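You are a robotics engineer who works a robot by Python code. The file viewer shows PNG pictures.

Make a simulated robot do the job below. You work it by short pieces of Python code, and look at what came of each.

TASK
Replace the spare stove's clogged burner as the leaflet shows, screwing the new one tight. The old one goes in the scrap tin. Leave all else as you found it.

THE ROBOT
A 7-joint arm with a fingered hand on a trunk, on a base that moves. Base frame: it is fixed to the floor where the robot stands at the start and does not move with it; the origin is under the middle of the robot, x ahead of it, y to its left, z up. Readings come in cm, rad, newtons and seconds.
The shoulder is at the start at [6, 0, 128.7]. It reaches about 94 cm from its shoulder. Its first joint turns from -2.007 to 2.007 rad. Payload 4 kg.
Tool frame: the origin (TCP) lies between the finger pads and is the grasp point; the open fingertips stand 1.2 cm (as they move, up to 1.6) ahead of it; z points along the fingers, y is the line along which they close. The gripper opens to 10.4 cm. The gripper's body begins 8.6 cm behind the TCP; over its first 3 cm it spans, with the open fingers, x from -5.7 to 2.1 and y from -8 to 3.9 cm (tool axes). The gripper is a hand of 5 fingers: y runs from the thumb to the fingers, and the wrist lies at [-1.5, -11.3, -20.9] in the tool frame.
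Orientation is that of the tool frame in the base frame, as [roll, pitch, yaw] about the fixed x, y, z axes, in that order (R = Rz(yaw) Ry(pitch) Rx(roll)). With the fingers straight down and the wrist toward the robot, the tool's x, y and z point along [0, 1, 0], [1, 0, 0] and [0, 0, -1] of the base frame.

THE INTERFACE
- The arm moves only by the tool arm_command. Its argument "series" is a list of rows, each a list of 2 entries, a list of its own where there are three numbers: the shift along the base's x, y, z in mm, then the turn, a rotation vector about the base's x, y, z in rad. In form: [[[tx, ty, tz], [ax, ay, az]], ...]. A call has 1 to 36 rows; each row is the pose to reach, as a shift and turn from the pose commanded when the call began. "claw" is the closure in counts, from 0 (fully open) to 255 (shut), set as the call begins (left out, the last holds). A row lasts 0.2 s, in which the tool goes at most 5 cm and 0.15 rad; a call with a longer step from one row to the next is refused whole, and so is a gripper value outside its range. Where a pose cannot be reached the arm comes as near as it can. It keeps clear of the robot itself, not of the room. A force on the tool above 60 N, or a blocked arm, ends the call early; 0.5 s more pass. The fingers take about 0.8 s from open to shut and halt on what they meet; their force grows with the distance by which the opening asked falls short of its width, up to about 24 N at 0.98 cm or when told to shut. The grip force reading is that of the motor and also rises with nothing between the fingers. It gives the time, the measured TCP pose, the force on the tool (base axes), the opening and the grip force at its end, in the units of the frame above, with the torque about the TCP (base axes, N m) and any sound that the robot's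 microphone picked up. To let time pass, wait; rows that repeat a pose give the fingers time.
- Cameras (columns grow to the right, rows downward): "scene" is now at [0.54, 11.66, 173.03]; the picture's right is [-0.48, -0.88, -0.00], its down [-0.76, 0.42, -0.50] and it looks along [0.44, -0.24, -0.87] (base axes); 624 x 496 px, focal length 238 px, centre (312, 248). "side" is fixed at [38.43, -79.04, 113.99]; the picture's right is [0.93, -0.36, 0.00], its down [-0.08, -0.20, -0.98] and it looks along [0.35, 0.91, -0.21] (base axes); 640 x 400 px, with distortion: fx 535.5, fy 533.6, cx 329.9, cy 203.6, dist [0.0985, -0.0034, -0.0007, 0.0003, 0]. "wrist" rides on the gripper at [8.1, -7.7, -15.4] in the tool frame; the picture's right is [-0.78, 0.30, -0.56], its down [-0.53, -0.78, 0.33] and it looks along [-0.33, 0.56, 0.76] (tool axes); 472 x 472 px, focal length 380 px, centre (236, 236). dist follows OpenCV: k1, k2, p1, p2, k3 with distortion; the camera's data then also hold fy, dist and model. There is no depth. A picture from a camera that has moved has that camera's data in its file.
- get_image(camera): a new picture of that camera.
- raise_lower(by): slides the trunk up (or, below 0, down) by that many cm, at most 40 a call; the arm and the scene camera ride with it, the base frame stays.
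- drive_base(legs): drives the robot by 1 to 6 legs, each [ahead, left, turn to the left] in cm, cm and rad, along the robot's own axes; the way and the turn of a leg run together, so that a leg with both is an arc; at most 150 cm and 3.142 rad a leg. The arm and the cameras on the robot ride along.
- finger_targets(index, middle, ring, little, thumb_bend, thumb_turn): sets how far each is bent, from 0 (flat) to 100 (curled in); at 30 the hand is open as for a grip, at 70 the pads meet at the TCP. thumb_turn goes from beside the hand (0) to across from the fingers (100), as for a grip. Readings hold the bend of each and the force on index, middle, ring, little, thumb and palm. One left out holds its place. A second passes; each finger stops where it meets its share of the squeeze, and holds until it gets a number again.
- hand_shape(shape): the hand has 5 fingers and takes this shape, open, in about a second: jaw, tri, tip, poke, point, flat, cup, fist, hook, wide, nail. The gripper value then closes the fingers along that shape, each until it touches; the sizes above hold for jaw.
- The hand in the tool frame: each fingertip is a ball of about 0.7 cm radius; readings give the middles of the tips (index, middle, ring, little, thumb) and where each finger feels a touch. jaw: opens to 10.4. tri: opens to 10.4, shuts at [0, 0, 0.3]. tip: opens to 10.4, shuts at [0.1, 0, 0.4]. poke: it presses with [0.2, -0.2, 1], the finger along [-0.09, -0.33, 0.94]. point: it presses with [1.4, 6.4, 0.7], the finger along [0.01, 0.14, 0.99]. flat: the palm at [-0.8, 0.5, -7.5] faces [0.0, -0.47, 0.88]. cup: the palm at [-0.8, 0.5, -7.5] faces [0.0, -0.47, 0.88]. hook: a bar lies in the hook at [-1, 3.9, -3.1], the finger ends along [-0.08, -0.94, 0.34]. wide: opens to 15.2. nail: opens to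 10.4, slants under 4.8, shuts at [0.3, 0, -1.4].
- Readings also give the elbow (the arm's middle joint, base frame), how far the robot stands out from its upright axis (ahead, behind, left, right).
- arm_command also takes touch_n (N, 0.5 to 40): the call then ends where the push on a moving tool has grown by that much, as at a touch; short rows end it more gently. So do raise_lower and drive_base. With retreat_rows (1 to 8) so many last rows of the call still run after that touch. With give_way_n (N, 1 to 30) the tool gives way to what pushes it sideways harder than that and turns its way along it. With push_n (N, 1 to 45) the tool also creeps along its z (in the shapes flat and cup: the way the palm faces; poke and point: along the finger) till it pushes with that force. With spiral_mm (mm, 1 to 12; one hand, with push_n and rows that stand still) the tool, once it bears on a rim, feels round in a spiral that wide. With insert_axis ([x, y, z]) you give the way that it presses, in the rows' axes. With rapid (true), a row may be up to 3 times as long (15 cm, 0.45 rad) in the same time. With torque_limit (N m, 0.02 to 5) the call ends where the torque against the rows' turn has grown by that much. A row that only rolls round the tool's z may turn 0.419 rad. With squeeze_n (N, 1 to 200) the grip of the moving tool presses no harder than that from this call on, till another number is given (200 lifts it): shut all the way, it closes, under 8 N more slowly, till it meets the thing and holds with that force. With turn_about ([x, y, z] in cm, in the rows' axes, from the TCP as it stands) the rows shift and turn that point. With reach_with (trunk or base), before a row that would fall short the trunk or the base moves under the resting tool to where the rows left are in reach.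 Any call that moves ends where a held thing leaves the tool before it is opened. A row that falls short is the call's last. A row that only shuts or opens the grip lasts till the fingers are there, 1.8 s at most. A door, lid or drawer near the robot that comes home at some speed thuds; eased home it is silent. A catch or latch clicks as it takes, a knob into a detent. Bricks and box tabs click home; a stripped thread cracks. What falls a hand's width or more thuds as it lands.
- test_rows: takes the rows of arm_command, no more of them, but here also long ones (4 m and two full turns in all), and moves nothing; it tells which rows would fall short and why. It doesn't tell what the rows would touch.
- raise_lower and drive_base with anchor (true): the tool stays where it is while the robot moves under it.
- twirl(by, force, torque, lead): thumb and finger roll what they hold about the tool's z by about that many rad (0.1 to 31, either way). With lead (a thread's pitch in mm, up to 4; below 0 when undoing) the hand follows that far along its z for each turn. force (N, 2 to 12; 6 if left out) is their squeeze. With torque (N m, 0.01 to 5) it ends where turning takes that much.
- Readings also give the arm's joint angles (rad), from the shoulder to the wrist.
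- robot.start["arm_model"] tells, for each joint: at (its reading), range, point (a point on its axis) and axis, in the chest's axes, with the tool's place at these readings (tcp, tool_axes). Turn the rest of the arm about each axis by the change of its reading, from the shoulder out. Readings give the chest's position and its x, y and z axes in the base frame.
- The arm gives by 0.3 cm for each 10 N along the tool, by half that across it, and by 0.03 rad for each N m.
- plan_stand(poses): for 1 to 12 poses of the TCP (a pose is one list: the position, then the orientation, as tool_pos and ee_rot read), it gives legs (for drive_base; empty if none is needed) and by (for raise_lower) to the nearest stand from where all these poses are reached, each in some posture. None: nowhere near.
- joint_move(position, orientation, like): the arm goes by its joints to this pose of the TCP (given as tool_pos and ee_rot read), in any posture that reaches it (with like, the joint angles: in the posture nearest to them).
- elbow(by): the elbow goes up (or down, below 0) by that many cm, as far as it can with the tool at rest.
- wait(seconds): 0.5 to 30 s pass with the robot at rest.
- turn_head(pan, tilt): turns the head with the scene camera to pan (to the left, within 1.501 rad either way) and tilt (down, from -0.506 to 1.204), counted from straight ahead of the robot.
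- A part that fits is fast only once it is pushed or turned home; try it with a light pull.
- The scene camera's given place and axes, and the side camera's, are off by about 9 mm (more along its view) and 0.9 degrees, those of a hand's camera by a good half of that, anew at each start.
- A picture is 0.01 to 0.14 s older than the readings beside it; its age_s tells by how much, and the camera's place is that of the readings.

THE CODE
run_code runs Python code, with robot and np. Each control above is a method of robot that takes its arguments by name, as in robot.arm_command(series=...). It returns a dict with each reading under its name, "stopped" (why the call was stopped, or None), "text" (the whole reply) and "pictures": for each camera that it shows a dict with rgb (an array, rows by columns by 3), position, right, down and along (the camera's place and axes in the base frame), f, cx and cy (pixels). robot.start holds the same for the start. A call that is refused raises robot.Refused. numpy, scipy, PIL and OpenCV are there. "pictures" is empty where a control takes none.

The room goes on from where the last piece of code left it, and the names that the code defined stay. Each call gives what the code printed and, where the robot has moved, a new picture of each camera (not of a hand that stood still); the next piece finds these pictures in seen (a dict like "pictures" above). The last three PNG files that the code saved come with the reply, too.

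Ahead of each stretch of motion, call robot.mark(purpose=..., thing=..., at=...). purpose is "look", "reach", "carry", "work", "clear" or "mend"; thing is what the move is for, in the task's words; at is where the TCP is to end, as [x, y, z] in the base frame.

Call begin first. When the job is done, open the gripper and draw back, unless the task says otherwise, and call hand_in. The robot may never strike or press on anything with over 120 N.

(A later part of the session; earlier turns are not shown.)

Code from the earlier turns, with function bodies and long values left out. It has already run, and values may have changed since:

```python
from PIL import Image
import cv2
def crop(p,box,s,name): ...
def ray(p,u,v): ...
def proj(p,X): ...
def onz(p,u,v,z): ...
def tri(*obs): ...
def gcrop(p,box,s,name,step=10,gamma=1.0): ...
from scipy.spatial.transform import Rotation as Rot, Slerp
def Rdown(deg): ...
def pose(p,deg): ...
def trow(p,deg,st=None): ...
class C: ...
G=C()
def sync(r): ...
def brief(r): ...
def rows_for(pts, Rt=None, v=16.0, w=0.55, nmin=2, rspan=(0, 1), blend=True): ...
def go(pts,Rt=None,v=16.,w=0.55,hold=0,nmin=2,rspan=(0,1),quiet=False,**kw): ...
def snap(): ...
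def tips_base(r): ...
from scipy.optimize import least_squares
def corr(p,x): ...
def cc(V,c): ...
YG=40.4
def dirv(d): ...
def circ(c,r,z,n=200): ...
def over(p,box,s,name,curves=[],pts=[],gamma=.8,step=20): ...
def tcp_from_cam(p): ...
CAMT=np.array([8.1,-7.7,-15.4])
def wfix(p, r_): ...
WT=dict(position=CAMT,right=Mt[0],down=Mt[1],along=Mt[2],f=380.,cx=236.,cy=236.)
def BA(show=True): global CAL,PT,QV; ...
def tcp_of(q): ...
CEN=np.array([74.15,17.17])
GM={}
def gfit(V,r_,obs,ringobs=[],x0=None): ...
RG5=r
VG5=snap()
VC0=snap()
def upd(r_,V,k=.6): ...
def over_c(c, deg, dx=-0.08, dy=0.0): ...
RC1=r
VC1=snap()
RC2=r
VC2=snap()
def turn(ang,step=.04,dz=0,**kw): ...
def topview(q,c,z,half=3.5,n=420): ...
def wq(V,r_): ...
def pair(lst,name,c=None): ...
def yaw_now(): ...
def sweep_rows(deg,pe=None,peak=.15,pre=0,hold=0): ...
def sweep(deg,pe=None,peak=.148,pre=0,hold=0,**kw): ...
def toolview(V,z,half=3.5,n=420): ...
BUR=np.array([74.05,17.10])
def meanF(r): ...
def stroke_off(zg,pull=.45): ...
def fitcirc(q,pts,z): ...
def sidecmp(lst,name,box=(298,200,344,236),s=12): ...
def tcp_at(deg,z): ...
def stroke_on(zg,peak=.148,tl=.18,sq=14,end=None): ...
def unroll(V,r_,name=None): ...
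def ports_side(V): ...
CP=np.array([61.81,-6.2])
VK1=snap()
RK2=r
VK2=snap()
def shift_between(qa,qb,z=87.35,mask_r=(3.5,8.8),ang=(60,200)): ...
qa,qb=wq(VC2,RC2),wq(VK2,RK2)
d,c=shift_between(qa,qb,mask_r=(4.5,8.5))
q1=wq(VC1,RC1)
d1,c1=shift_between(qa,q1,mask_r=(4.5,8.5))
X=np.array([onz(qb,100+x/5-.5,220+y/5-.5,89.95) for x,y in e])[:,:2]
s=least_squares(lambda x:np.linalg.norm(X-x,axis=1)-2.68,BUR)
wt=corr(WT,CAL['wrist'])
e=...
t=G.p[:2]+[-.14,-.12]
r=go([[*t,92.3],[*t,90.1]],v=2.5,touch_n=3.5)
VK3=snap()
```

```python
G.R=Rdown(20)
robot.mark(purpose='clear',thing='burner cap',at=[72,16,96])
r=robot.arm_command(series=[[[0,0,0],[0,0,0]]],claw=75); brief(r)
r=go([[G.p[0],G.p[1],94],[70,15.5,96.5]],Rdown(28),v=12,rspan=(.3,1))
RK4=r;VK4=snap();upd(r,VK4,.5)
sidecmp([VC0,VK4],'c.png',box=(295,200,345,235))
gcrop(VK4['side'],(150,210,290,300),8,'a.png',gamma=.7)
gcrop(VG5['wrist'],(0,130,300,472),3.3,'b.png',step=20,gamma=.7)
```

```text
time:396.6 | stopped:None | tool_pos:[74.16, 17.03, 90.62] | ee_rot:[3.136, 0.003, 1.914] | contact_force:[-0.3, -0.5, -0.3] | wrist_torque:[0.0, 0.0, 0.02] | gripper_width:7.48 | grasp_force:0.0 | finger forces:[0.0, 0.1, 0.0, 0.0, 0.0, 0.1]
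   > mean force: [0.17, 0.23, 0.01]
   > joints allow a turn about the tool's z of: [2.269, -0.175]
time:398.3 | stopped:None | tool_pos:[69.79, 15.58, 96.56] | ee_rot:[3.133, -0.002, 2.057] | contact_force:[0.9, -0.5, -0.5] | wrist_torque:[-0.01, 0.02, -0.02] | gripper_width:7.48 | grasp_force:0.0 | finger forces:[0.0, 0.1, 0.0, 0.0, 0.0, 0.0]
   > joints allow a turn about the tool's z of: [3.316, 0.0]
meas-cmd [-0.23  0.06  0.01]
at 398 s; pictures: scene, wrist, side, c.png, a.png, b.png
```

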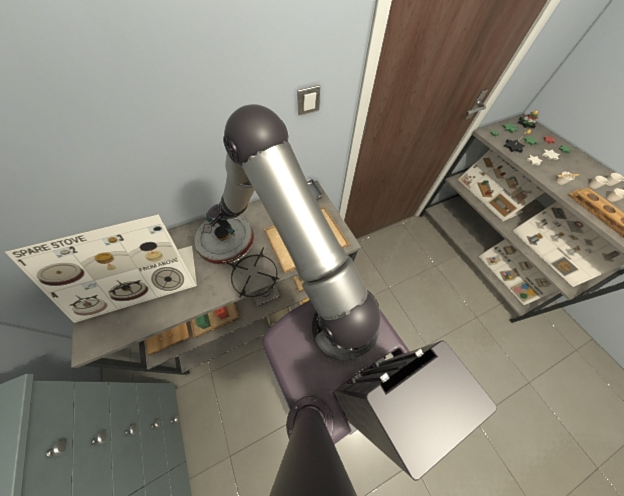

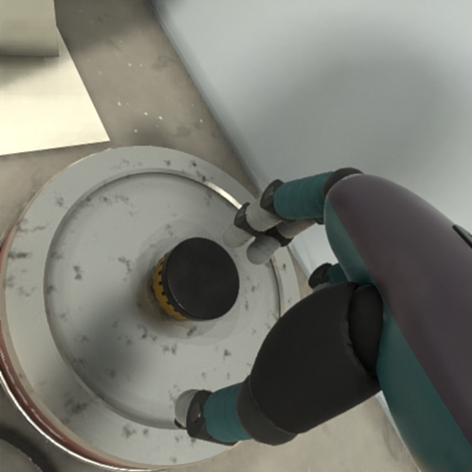

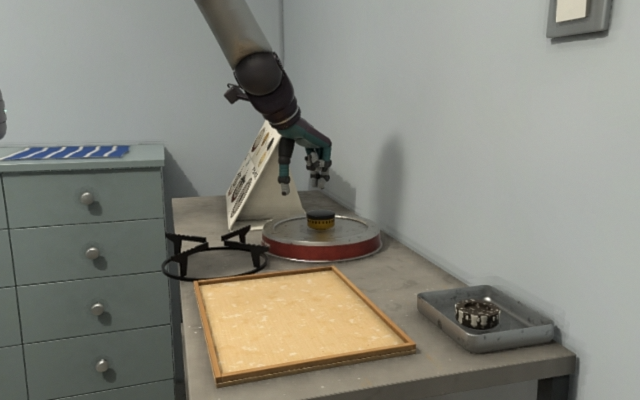

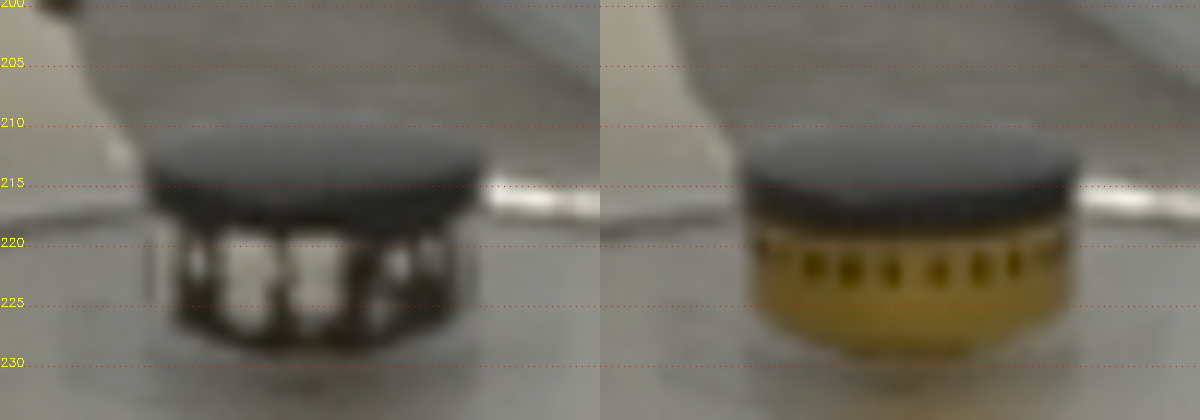

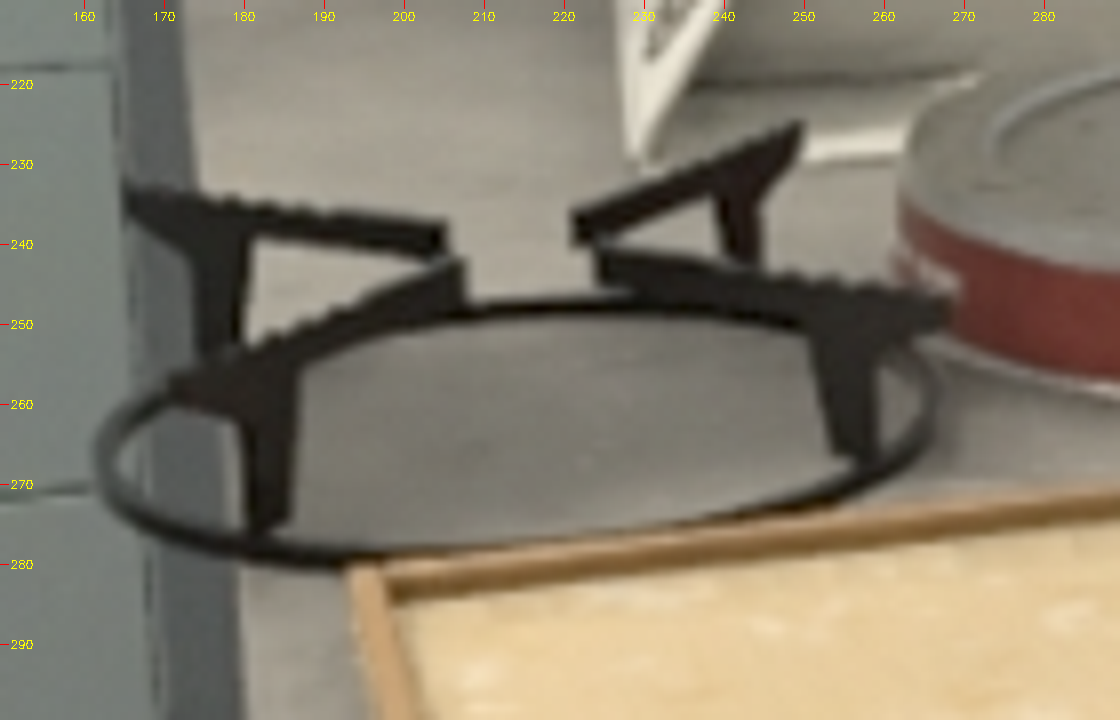

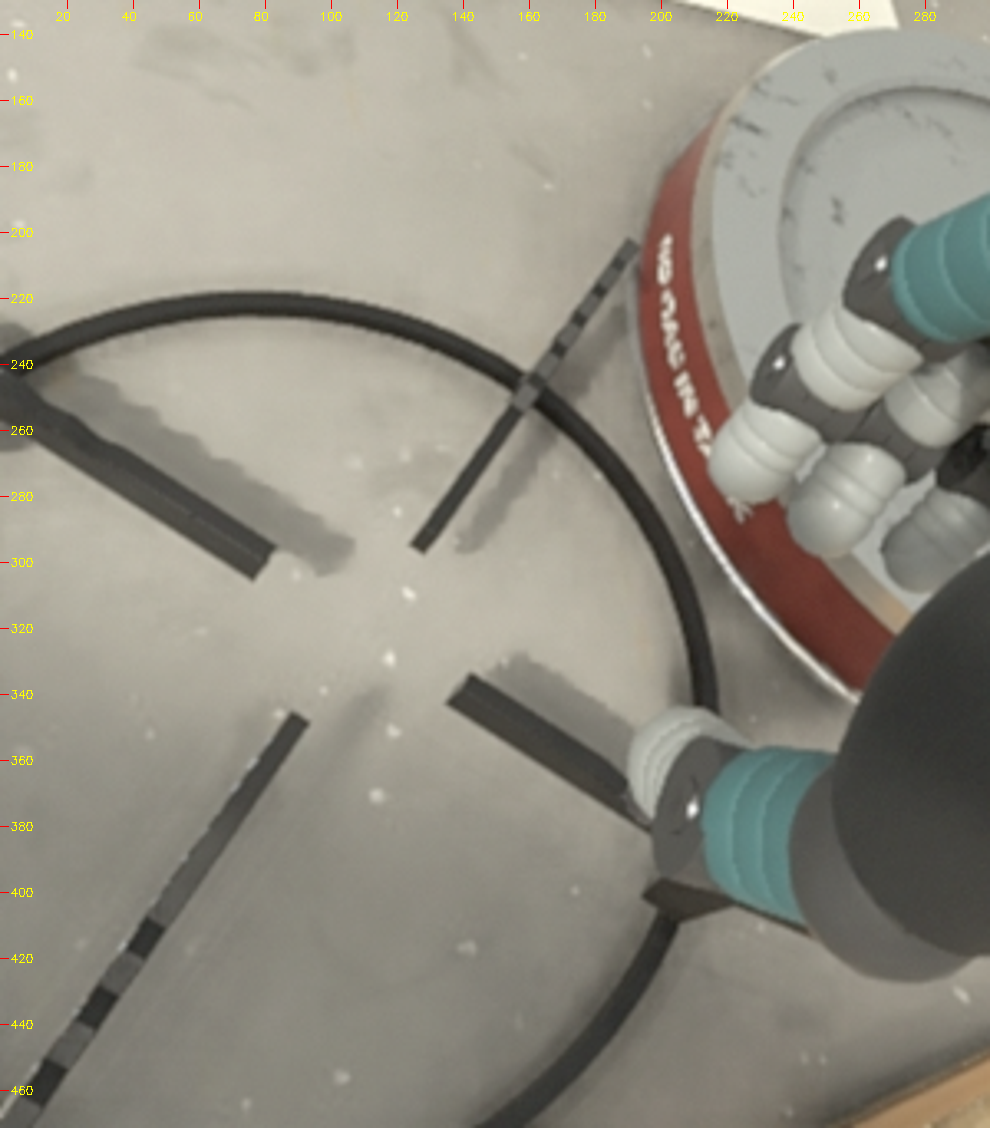

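```python
VV=dict(VK4);VV['wrist']=VG5['wrist']
c,R,Q=gfit(VV,RG5,[('side','a-+',(165,232)),('side','a++',(249.9,224.6)),('side','a+-',(268.5,246.8)),('side','a--',(170.5,256.3)),('side','i-+',(205.3,237.1)),('side','i++',(221,235.9)),('side','i+-',(223.8,240.5)),('side','i--',(207.4,241.8)),('wrist','a++',(191.6,202.8)),('wrist','i++',(127.5,292.5)),('wrist','i+-',(141.3,335.6)),('wrist','i--',(90.7,347.1)),('wrist','i-+',(81.9,296.5))],x0=np.r_[53,13,88.6,0,0,0])
GC,GY=c.copy(),R.as_euler('ZYX',degrees=True)[0]
HY=GY+8
gp2=over_c(GC[:2]+3.5*dirv(GY-90),HY,0.05,-0.17)
robot.mark(purpose='reach',thing='pan support',at=[*gp2,GC[2]-.25])
r=robot.hand_shape(shape='jaw')
G.R=Rot.from_euler('xyz',[3.136,0.001,2.057])
r=go([[gp2[0]+2,gp2[1]+1,95.5],[*gp2,92]],Rdown(HY),v=15,claw=170)
RH0=r;VH0=snap();upd(r,VH0,.6)
over(wq(VH0,r),(0,130,300,472),3.3,'a.png',[c+R.apply(circ((0,0),8.85,-4.45))],[c+R.apply(GM[k]) for k in GM]+list(tips_base(r)),gamma=.7)
```

```text
centre top [52.51 12.71 88.62] ypr [43.4  0.1  0.5] rms 0.51
time:401.5 | stopped:None | tool_pos:[54.92, 10.18, 91.96] | ee_rot:[3.14, -0.001, 2.469] | contact_force:[0.1, -0.4, 0.3] | wrist_torque:[0.02, -0.02, 0.0] | gripper_width:3.38 | grasp_force:0.0 | finger forces:[0.0, 0.1, 0.0, 0.0, 0.0, 0.1]
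   > joints allow a turn about the tool's z of: [1.571, -5.236]
meas-cmd [-0.23 -0.09  0.01]
at 402 s; pictures: scene, wrist, side, a.png
```

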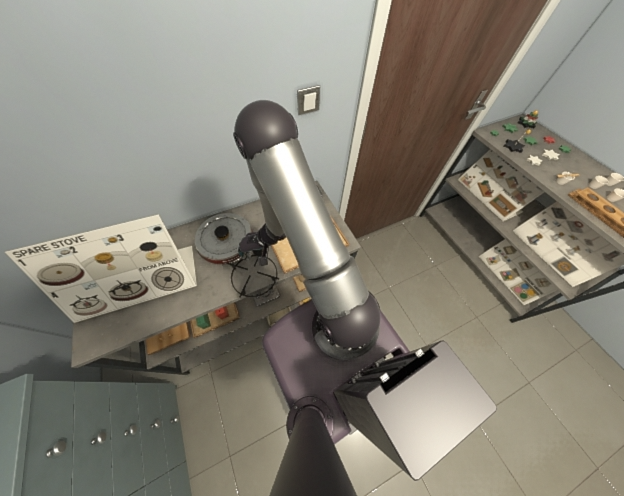

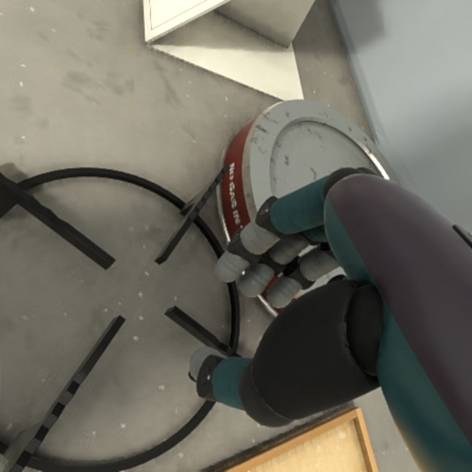

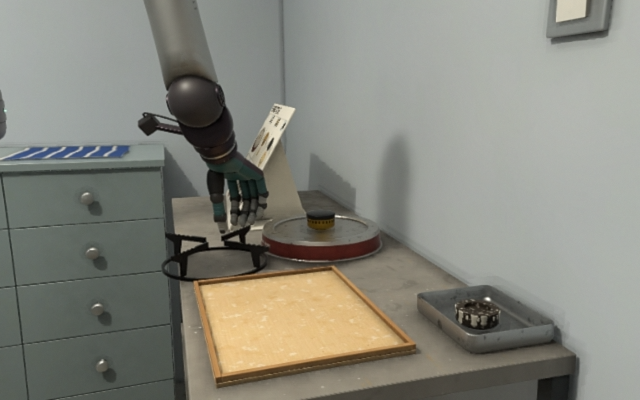

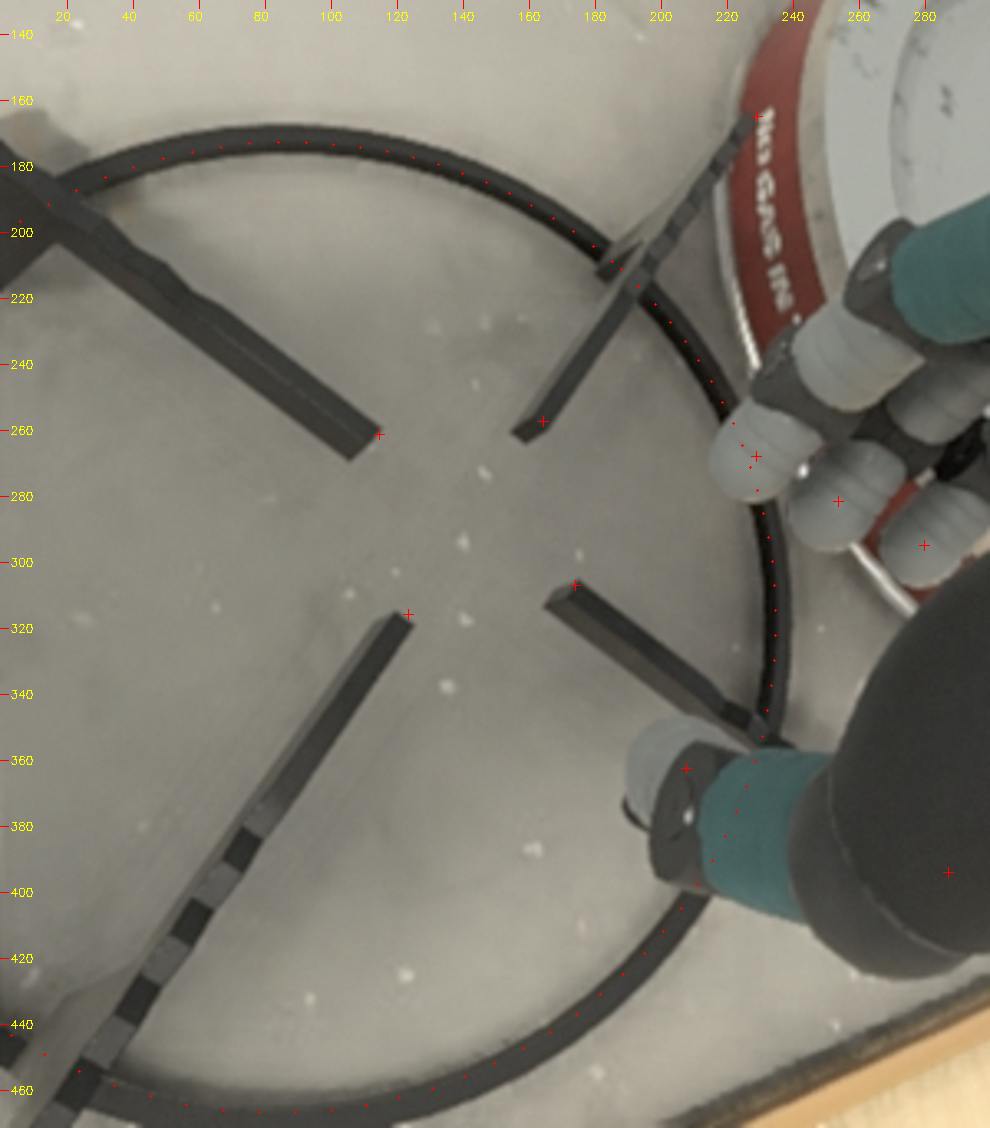

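```python
G.p=G.p+.4*(tcp_of(wq(VH0,RH0))-G.p)
r=go([*gp2,88.35],v=7)
r=robot.arm_command(series=[[[0,0,0],[0,0,0]]],claw=255,squeeze_n=200); brief(r); print(r['fingertips'])
RH1=r;VH1=snap()
robot.mark(purpose='carry',thing='pan support',at=[*(CEN+3.5*dirv(YG-90)),91.7])
ax_roll=np.r_[dirv(GY),0];ax_pitch=np.r_[dirv(GY+90),0]
Rt=Rot.from_rotvec(np.radians(8)*ax_roll-np.radians(3)*ax_pitch)*G.R
r=go([*gp2,96],Rt,v=9,rspan=(.15,1),hold=1)
RH2=r;VH2=snap()
gcrop(VH2['side'],(150,170,290,280),8,'a.png',gamma=.7)
gcrop(VH2['wrist'],(0,110,300,472),3.3,'b.png',step=20,gamma=.7)
```

```text
time:402.9 | stopped:None | tool_pos:[55.2, 10.42, 88.4] | ee_rot:[3.14, -0.001, 2.469] | contact_force:[-0.4, -0.4, 0.0] | wrist_torque:[0.0, -0.02, 0.0] | gripper_width:3.38 | grasp_force:0.1 | finger forces:[0.0, 0.0, 0.1, 0.0, 0.1, 0.0]
   > joints allow a turn about the tool's z of: [1.396, -5.236]
time:404.7 | stopped:None | tool_pos:[55.2, 10.33, 88.26] | ee_rot:[3.14, -0.001, 2.469] | contact_force:[-0.6, 0.1, 0.2] | wrist_torque:[0.08, 0.01, 0.05] | gripper_width:0.01 | grasp_force:24.3 | finger forces:[11.4, 5.0, 3.0, 0.0, 20.0, 0.0]
   > mean force: [-0.1, -0.21, 0.2]
   > touch: [[0.92, 0.2, 0.34], [-1.11, -0.13, 0.35], [-2.71, -0.3, -0.03], -, [0.21, -0.26, 0.09]]
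   > joints allow a turn about the tool's z of: [1.396, -5.236]
[[0.84, 0.62, 0.45], [-1.07, 0.43, 0.34], [-2.65, 0.2, 0.04], [-4.35, 0.35, -1.17], [0.2, -0.85, 0.21]]
time:407.1 | stopped:None | tool_pos:[55.05, 10.41, 96.08] | ee_rot:[3.071, -0.133, 2.472] | contact_force:[0.6, -0.5, -2.8] | wrist_torque:[-0.07, -0.01, 0.02] | gripper_width:0.0 | grasp_force:23.6 | finger forces:[14.6, 5.2, 2.1, 0.1, 21.6, 0.0]
   > touch: [[0.66, 0.43, 0.4], [-0.91, -0.1, 0.13], [-2.52, -0.72, -0.19], -, [-0.02, -0.2, 0.22]]
   > joints allow a turn about the tool's z of: [4.538, -5.236]
at 407 s; pictures: scene, wrist, side, a.png, b.png
```

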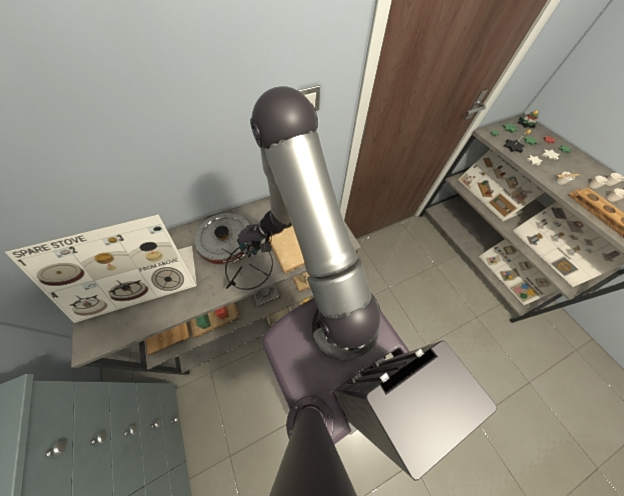

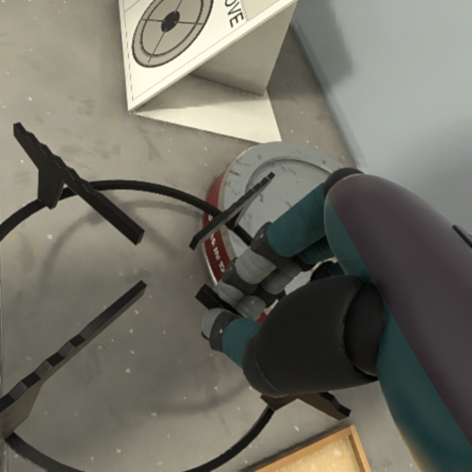

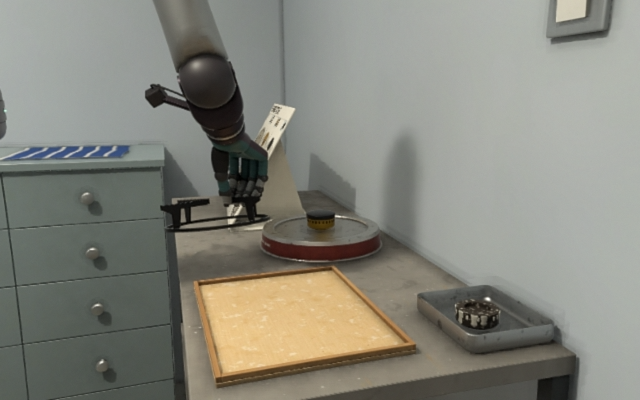

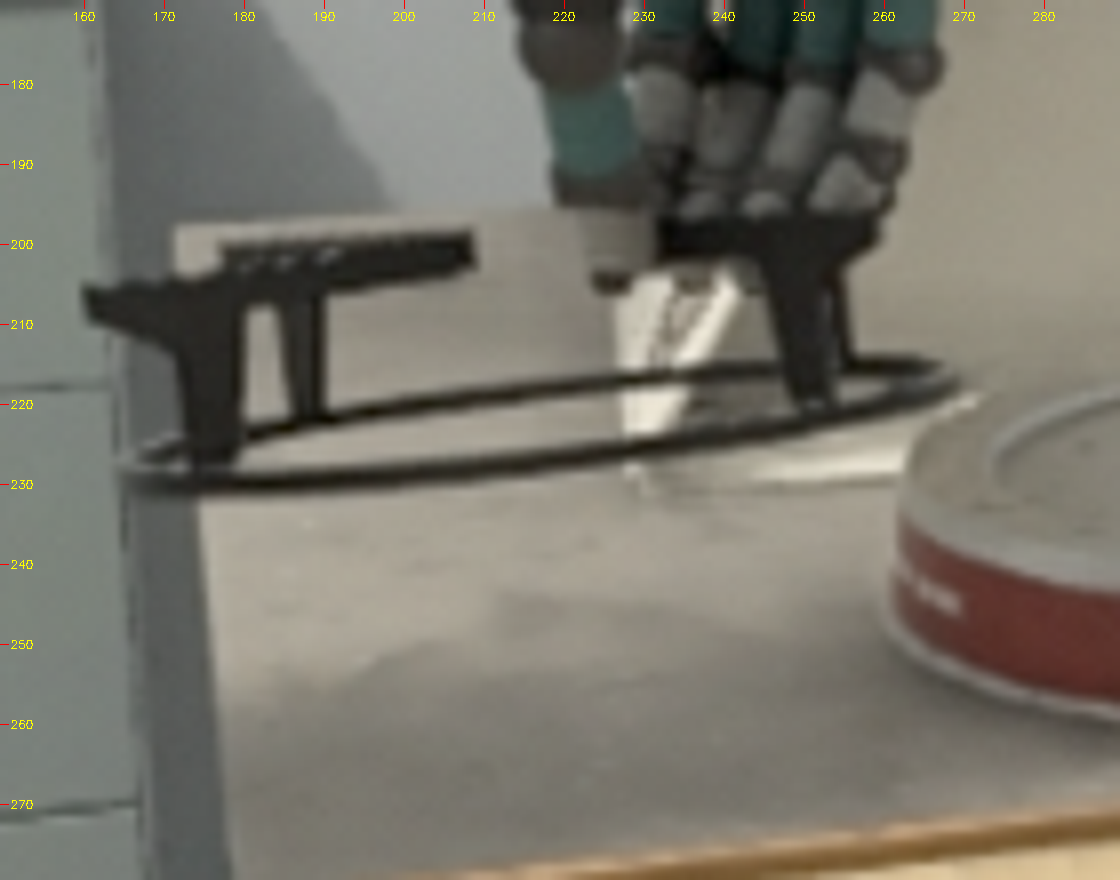

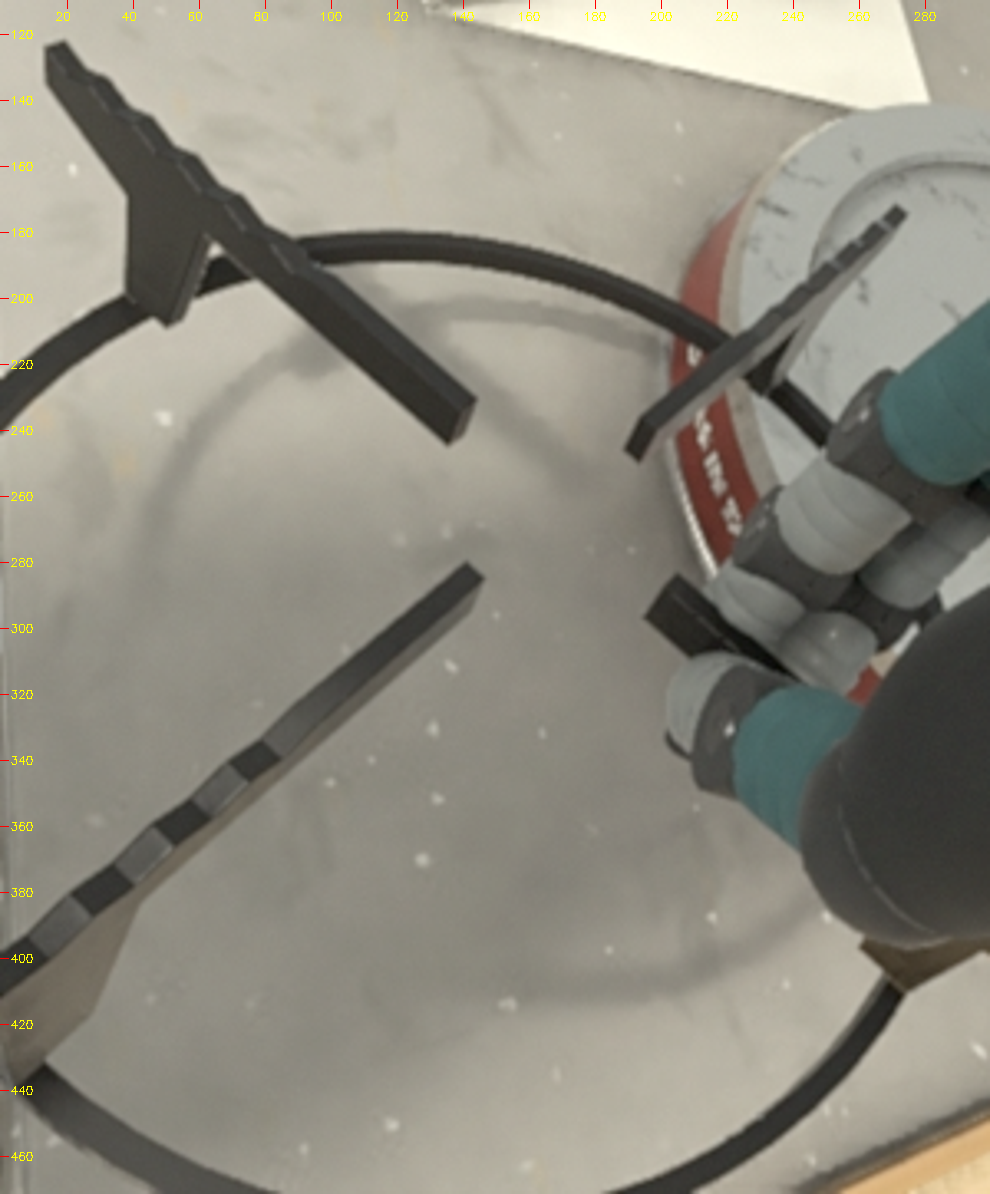

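```python
c,R,Q=gfit(VH2,RH2,[('wrist','a-+',(16.5,122.2)),('wrist','i-+',(142.2,231.6)),('wrist','a++',(272.8,173.1)),('wrist','i++',(195.3,236.8)),('wrist','i--',(143.7,282.2)),('wrist','i+-',(203.1,284.7)),('wrist','a+-',(350,411)),('side','a-+',(159.8,205.3)),('side','a--',(177,200)),('side','a+-',(259.5,196))],
 [('side',(165.5,229)),('side',(268,216.8)),('side',(200,228.8)),('side',(212,218)),('wrist',(120,183.5)),('wrist',(250,445))],x0=np.r_[53,13,95,0,0,-.2])
ring=c+R.apply(circ((0,0),8.85,-4.45));print(ring[np.argmin(ring[:,2])].round(2))
print('in tool',(Rot.from_euler('xyz',RH2['ee_rot']).inv()*R).as_euler('ZYX',degrees=True).round(1), (c-tcp_of(Q['wrist'])).round(2))
over(Q['side'],(150,170,290,280),8,'a.png',[ring],[c+R.apply(GM[k]) for k in GM],step=10)
over(Q['wrist'],(0,110,380,472),3,'b.png',[ring],[c+R.apply(GM[k]) for k in GM])
for yg in (40.4,33):
    Rg=Rot.from_euler('z',yg,degrees=True)*R.inv(); Rc=Rg*G.R; off=Rg.apply(c-tcp_of(Q['wrist']))
    tp=np.r_[CEN,92]-off
    rows,_,_=rows_for([[G.p[0]+3,G.p[1]+1,99],[tp[0],tp[1],99],tp],Rc,v=12,rspan=(0,.6))
    print(yg,tp.round(2),Rc.as_euler('xyz').round(3),'wrist',(tp+Rc.apply([-1.5,-11.3,-20.9])).round(1),'cam',(tp+Rc.apply(CAMT)).round(1),'knuckle',(tp+Rc.apply([-5.8,5,-8])).round(1),len(rows),robot.test_rows(series=rows)['text'])
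```

```text
centre top [53.19 13.62 95.86] ypr [33.5  4.3 -7.6] rms 6.25
[52.7  21.67 90.11]
in tool [108.6  -5.8 163.8] [-1.77  3.13 -0.16]
40.4 [76.26 14.27 91.66] [ 2.954 -0.233  2.608] wrist [ 73.6  -1.6 109.2] cam [ 66.9   7.7 106.9] knuckle [84.6 13.3 98.9] 18 every row is in reach
fingertips at the last pose, as now bent (base frame): [[76.5, 15.4, 91.5], [77.4, 14.2, 91.1], [78.5, 12.9, 91.2], [80.3, 12.2, 91.8], [75.8, 14.0, 91.3]]
33 [75.87 14.03 91.66] [ 2.954 -0.233  2.479] wrist [ 71.2  -1.3 109.2] cam [ 65.7   8.7 106.9] knuckle [84.  12.  98.9] 18 every row is in reach
fingertips at the last pose, as now bent (base frame): [[76.2, 15.1, 91.5], [77.0, 13.9, 91.1], [77.9, 12.4, 91.2], [79.6, 11.5, 91.8], [75.4, 13.8, 91.3]]
at 407 s; pictures: scene, wrist, side, a.png, b.png
```

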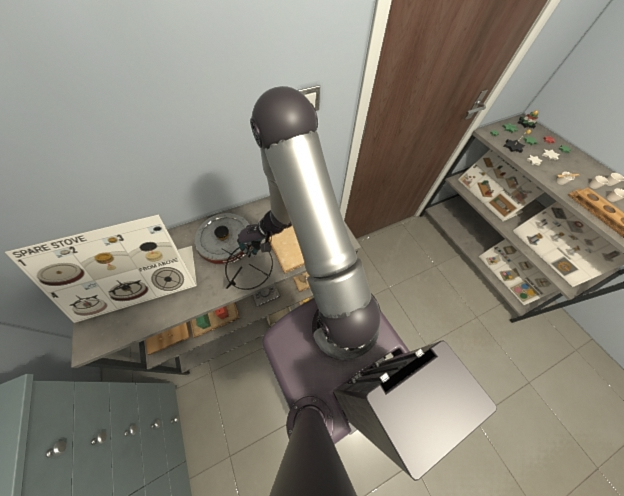

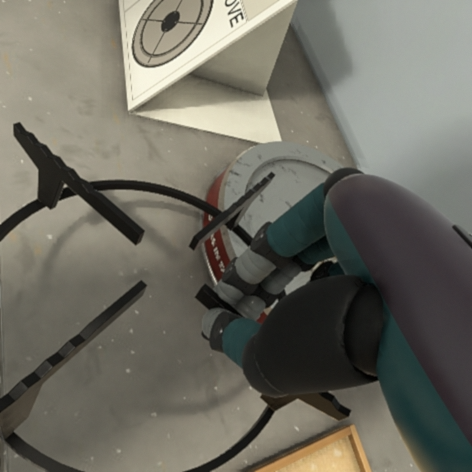

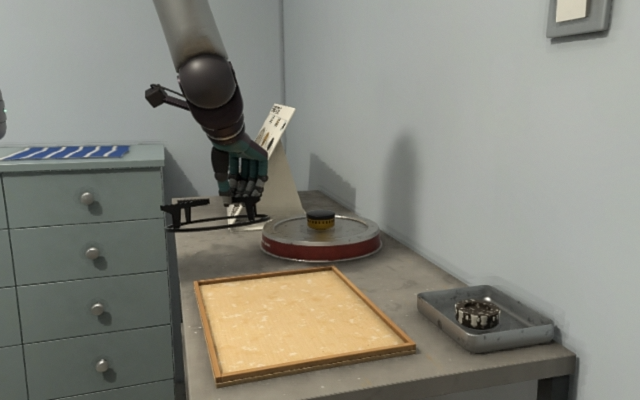

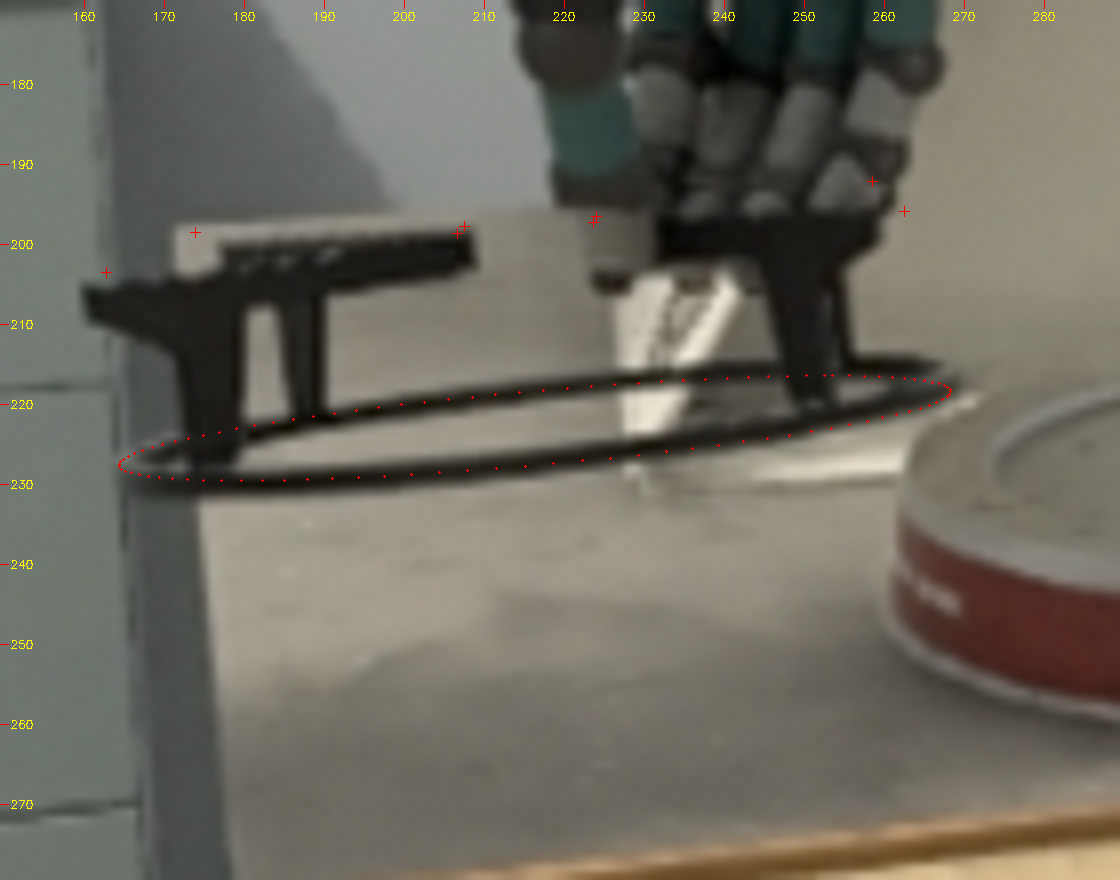

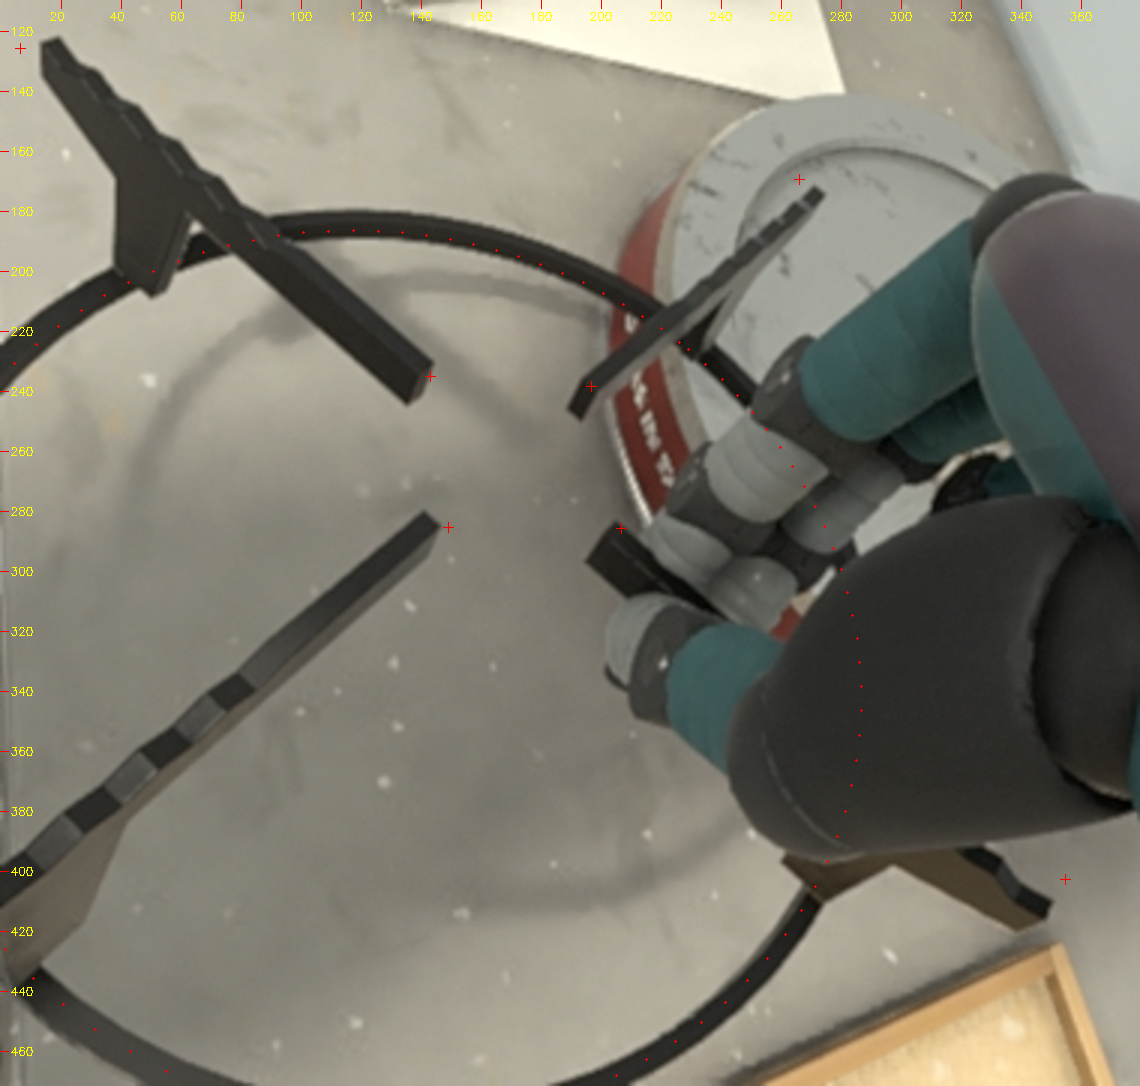

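```python
c,R,Q=gfit(VH2,RH2,[('wrist','a-+',(16.5,122.2)),('wrist','i-+',(142.2,231.6)),('wrist','a++',(272.8,173.1)),('wrist','i++',(195.3,236.8)),('wrist','i--',(143.7,282.2)),('wrist','i+-',(203.1,284.7)),('wrist','a+-',(350,411)),('side','a--',(159.8,205.3)),('side','a-+',(177,200)),('side','a+-',(259.5,196))],
 [('side',(165.5,229)),('side',(268,216.8)),('side',(200,228.8)),('side',(212,218)),('wrist',(120,183.5)),('wrist',(250,445))],x0=np.r_[53,13,95,0,0,-.2])
ring=c+R.apply(circ((0,0),8.85,-4.45));print(ring[np.argmin(ring[:,2])].round(2))
print('in tool',(Rot.from_euler('xyz',RH2['ee_rot']).inv()*R).as_euler('ZYX',degrees=True).round(1), (c-tcp_of(Q['wrist'])).round(2))
over(Q['side'],(150,170,290,280),8,'a.png',[ring],[c+R.apply(GM[k]) for k in GM],step=10)
over(Q['wrist'],(0,110,380,472),3,'b.png',[ring],[c+R.apply(GM[k]) for k in GM])
for yg in (40.4,):
    Rg=Rot.from_euler('z',yg,degrees=True)*R.inv(); Rc=Rg*G.R; off=Rg.apply(c-tcp_of(Q['wrist']))
    tp=np.r_[CEN,92]-off
    rows,_,_=rows_for([[G.p[0]+3,G.p[1]+1,99],[tp[0],tp[1],99],tp],Rc,v=12,rspan=(0,.6))
    print(yg,tp.round(2),Rc.as_euler('xyz').round(3),'wrist',(tp+Rc.apply([-1.5,-11.3,-20.9])).round(1),'cam',(tp+Rc.apply(CAMT)).round(1),'knuckle',(tp+Rc.apply([-5.8,5,-8])).round(1),len(rows),robot.test_rows(series=rows)['text'])
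```

```text
centre top [53.14 13.62 95.88] ypr [30.2  3.  -8.7] rms 0.99
[51.63 21.5  90.07]
in tool [111.7  -3.9 162.7] [-1.88  3.22 -0.12]
40.4 [76.55 14.35 91.55] [ 2.963 -0.253  2.668] wrist [ 75.2  -1.6 109.1] cam [ 67.9   7.2 106.9] knuckle [85.1 13.9 98.6] 18 every row is in reach
fingertips at the last pose, as now bent (base frame): [[76.7, 15.4, 91.4], [77.7, 14.4, 91.0], [78.9, 13.1, 91.0], [80.7, 12.5, 91.6], [76.2, 14.0, 91.2]]
at 407 s; pictures: scene, wrist, side, a.png, b.png
```

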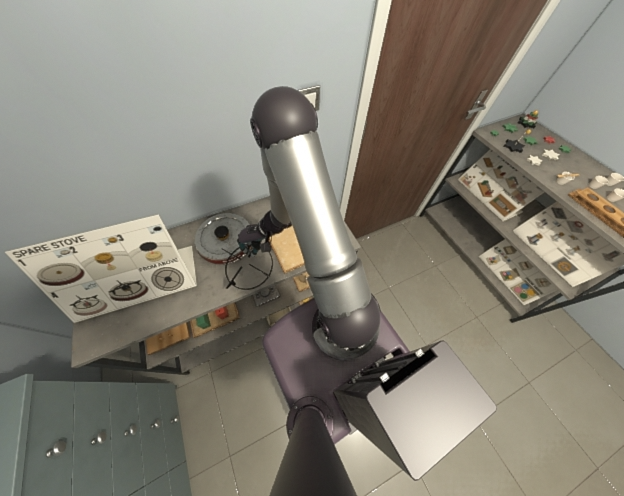

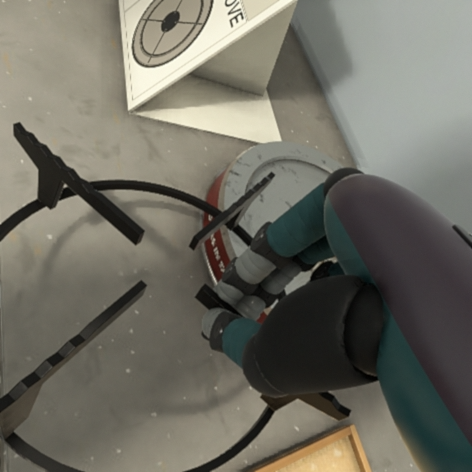

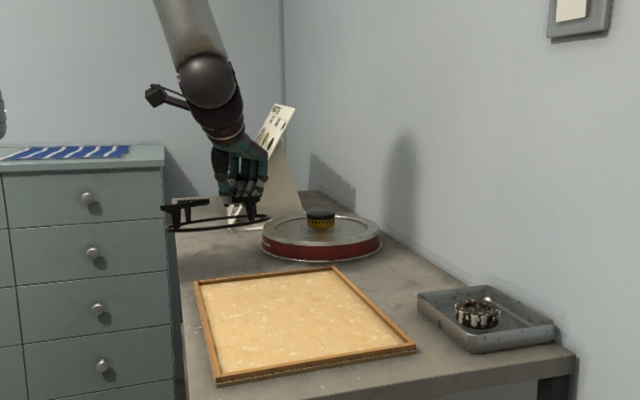

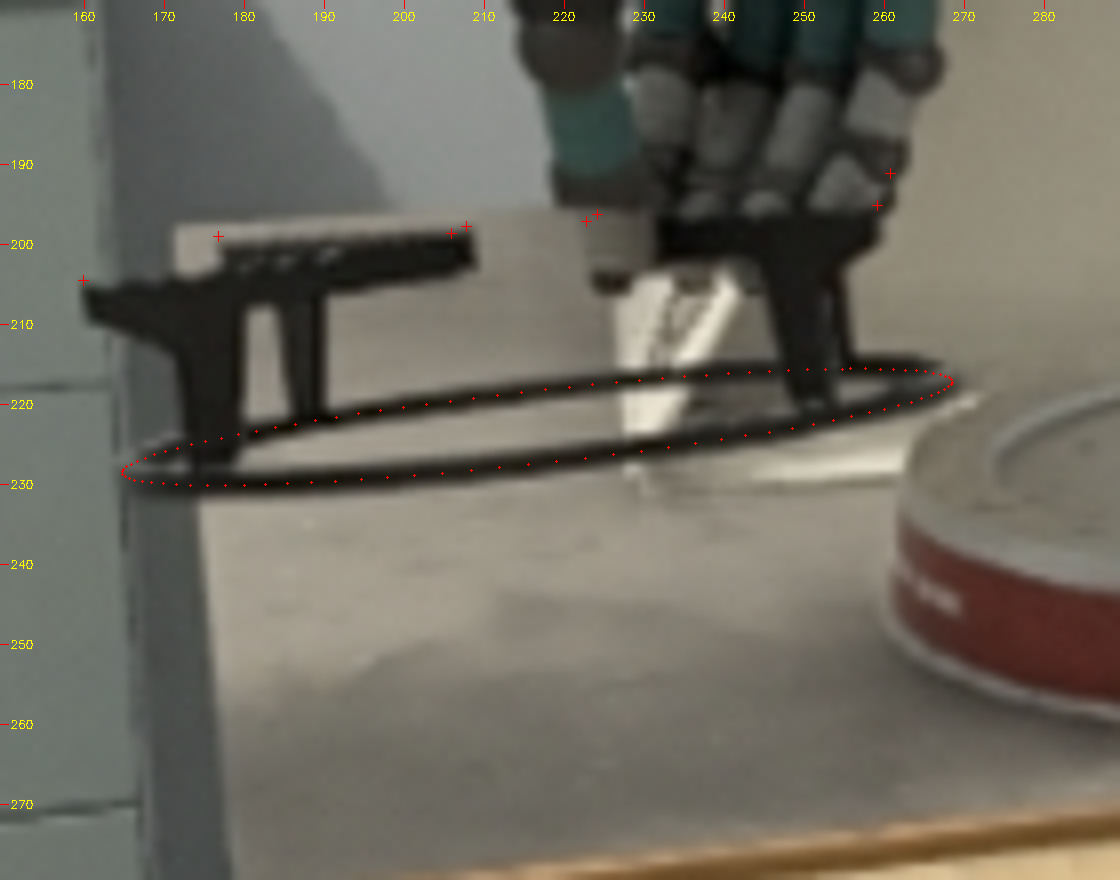

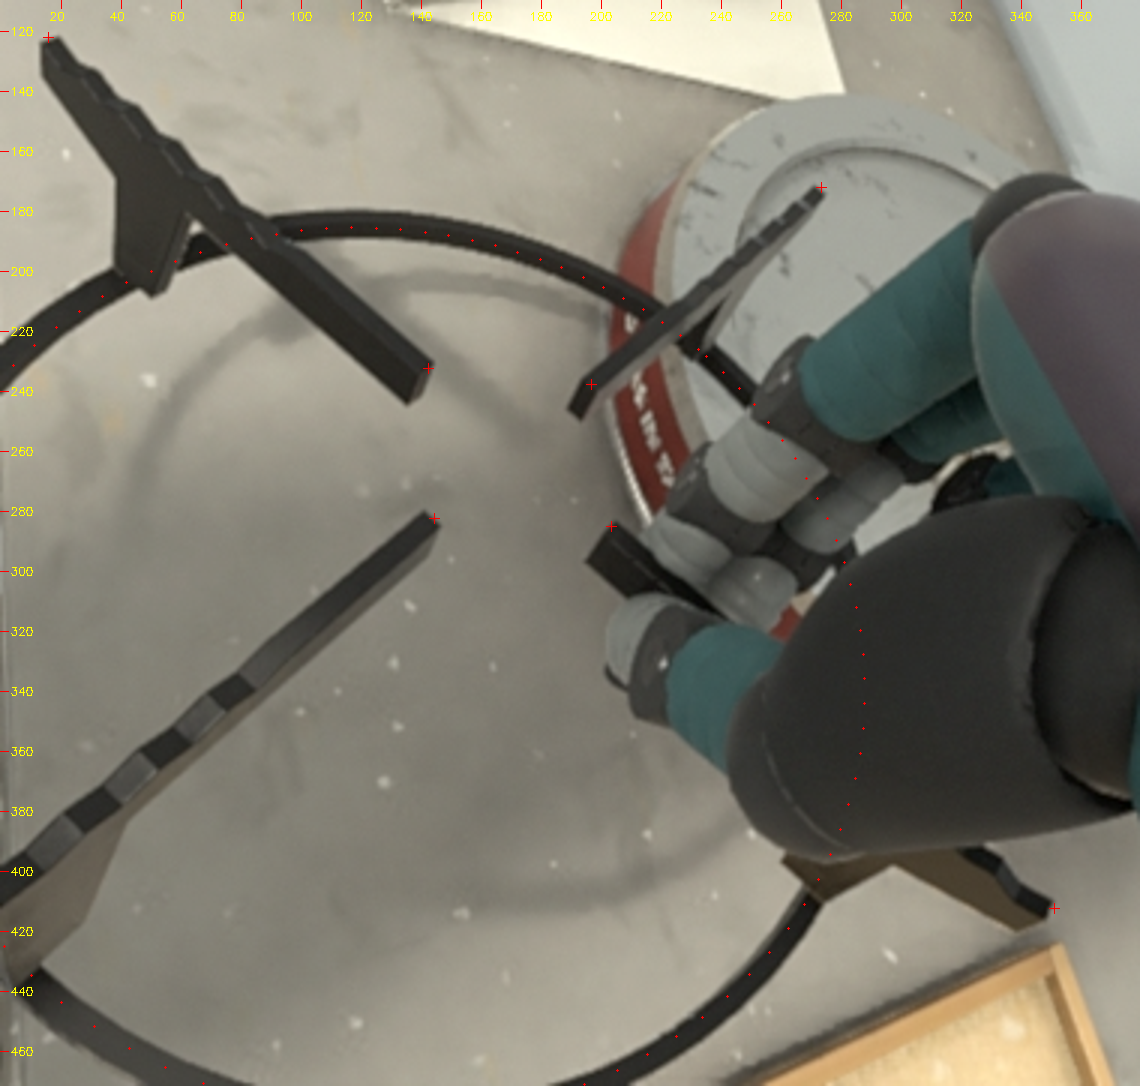

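```python
upd(RH2,VH2,.4)
r=go([[G.p[0]+2,G.p[1]+.5,99.3],[tp[0],tp[1],99.3],[tp[0],tp[1],95]],Rc,v=13,rspan=(0,.6),hold=1)
RH3=r;VH3=snap();upd(r,VH3,.4)
gcrop(VH3['side'],(255,165,390,260),8,'a.png',gamma=.7)
gcrop(VH3['wrist'],(0,110,380,472),3,'b.png',step=20,gamma=.7)
```

```text
meas-cmd [-0.05  0.12  0.03]
time:410.7 | stopped:None | tool_pos:[76.79, 14.39, 95.01] | ee_rot:[2.961, -0.253, 2.665] | contact_force:[0.1, -0.3, -2.3] | wrist_torque:[-0.08, -0.06, -0.03] | gripper_width:0.0 | grasp_force:24.4 | finger forces:[13.5, 4.4, 4.0, 0.1, 22.3, 0.0]
   > touch: [[0.75, 0.31, 0.43], [-0.96, -0.21, 0.3], [-2.42, -0.52, -0.16], -, [-0.03, -0.29, 0.22]]
   > joints allow a turn about the tool's z of: [1.396, -0.698]
meas-cmd [ 0.16  0.04 -0.01]
at 411 s; pictures: scene, wrist, side, a.png, b.png
```

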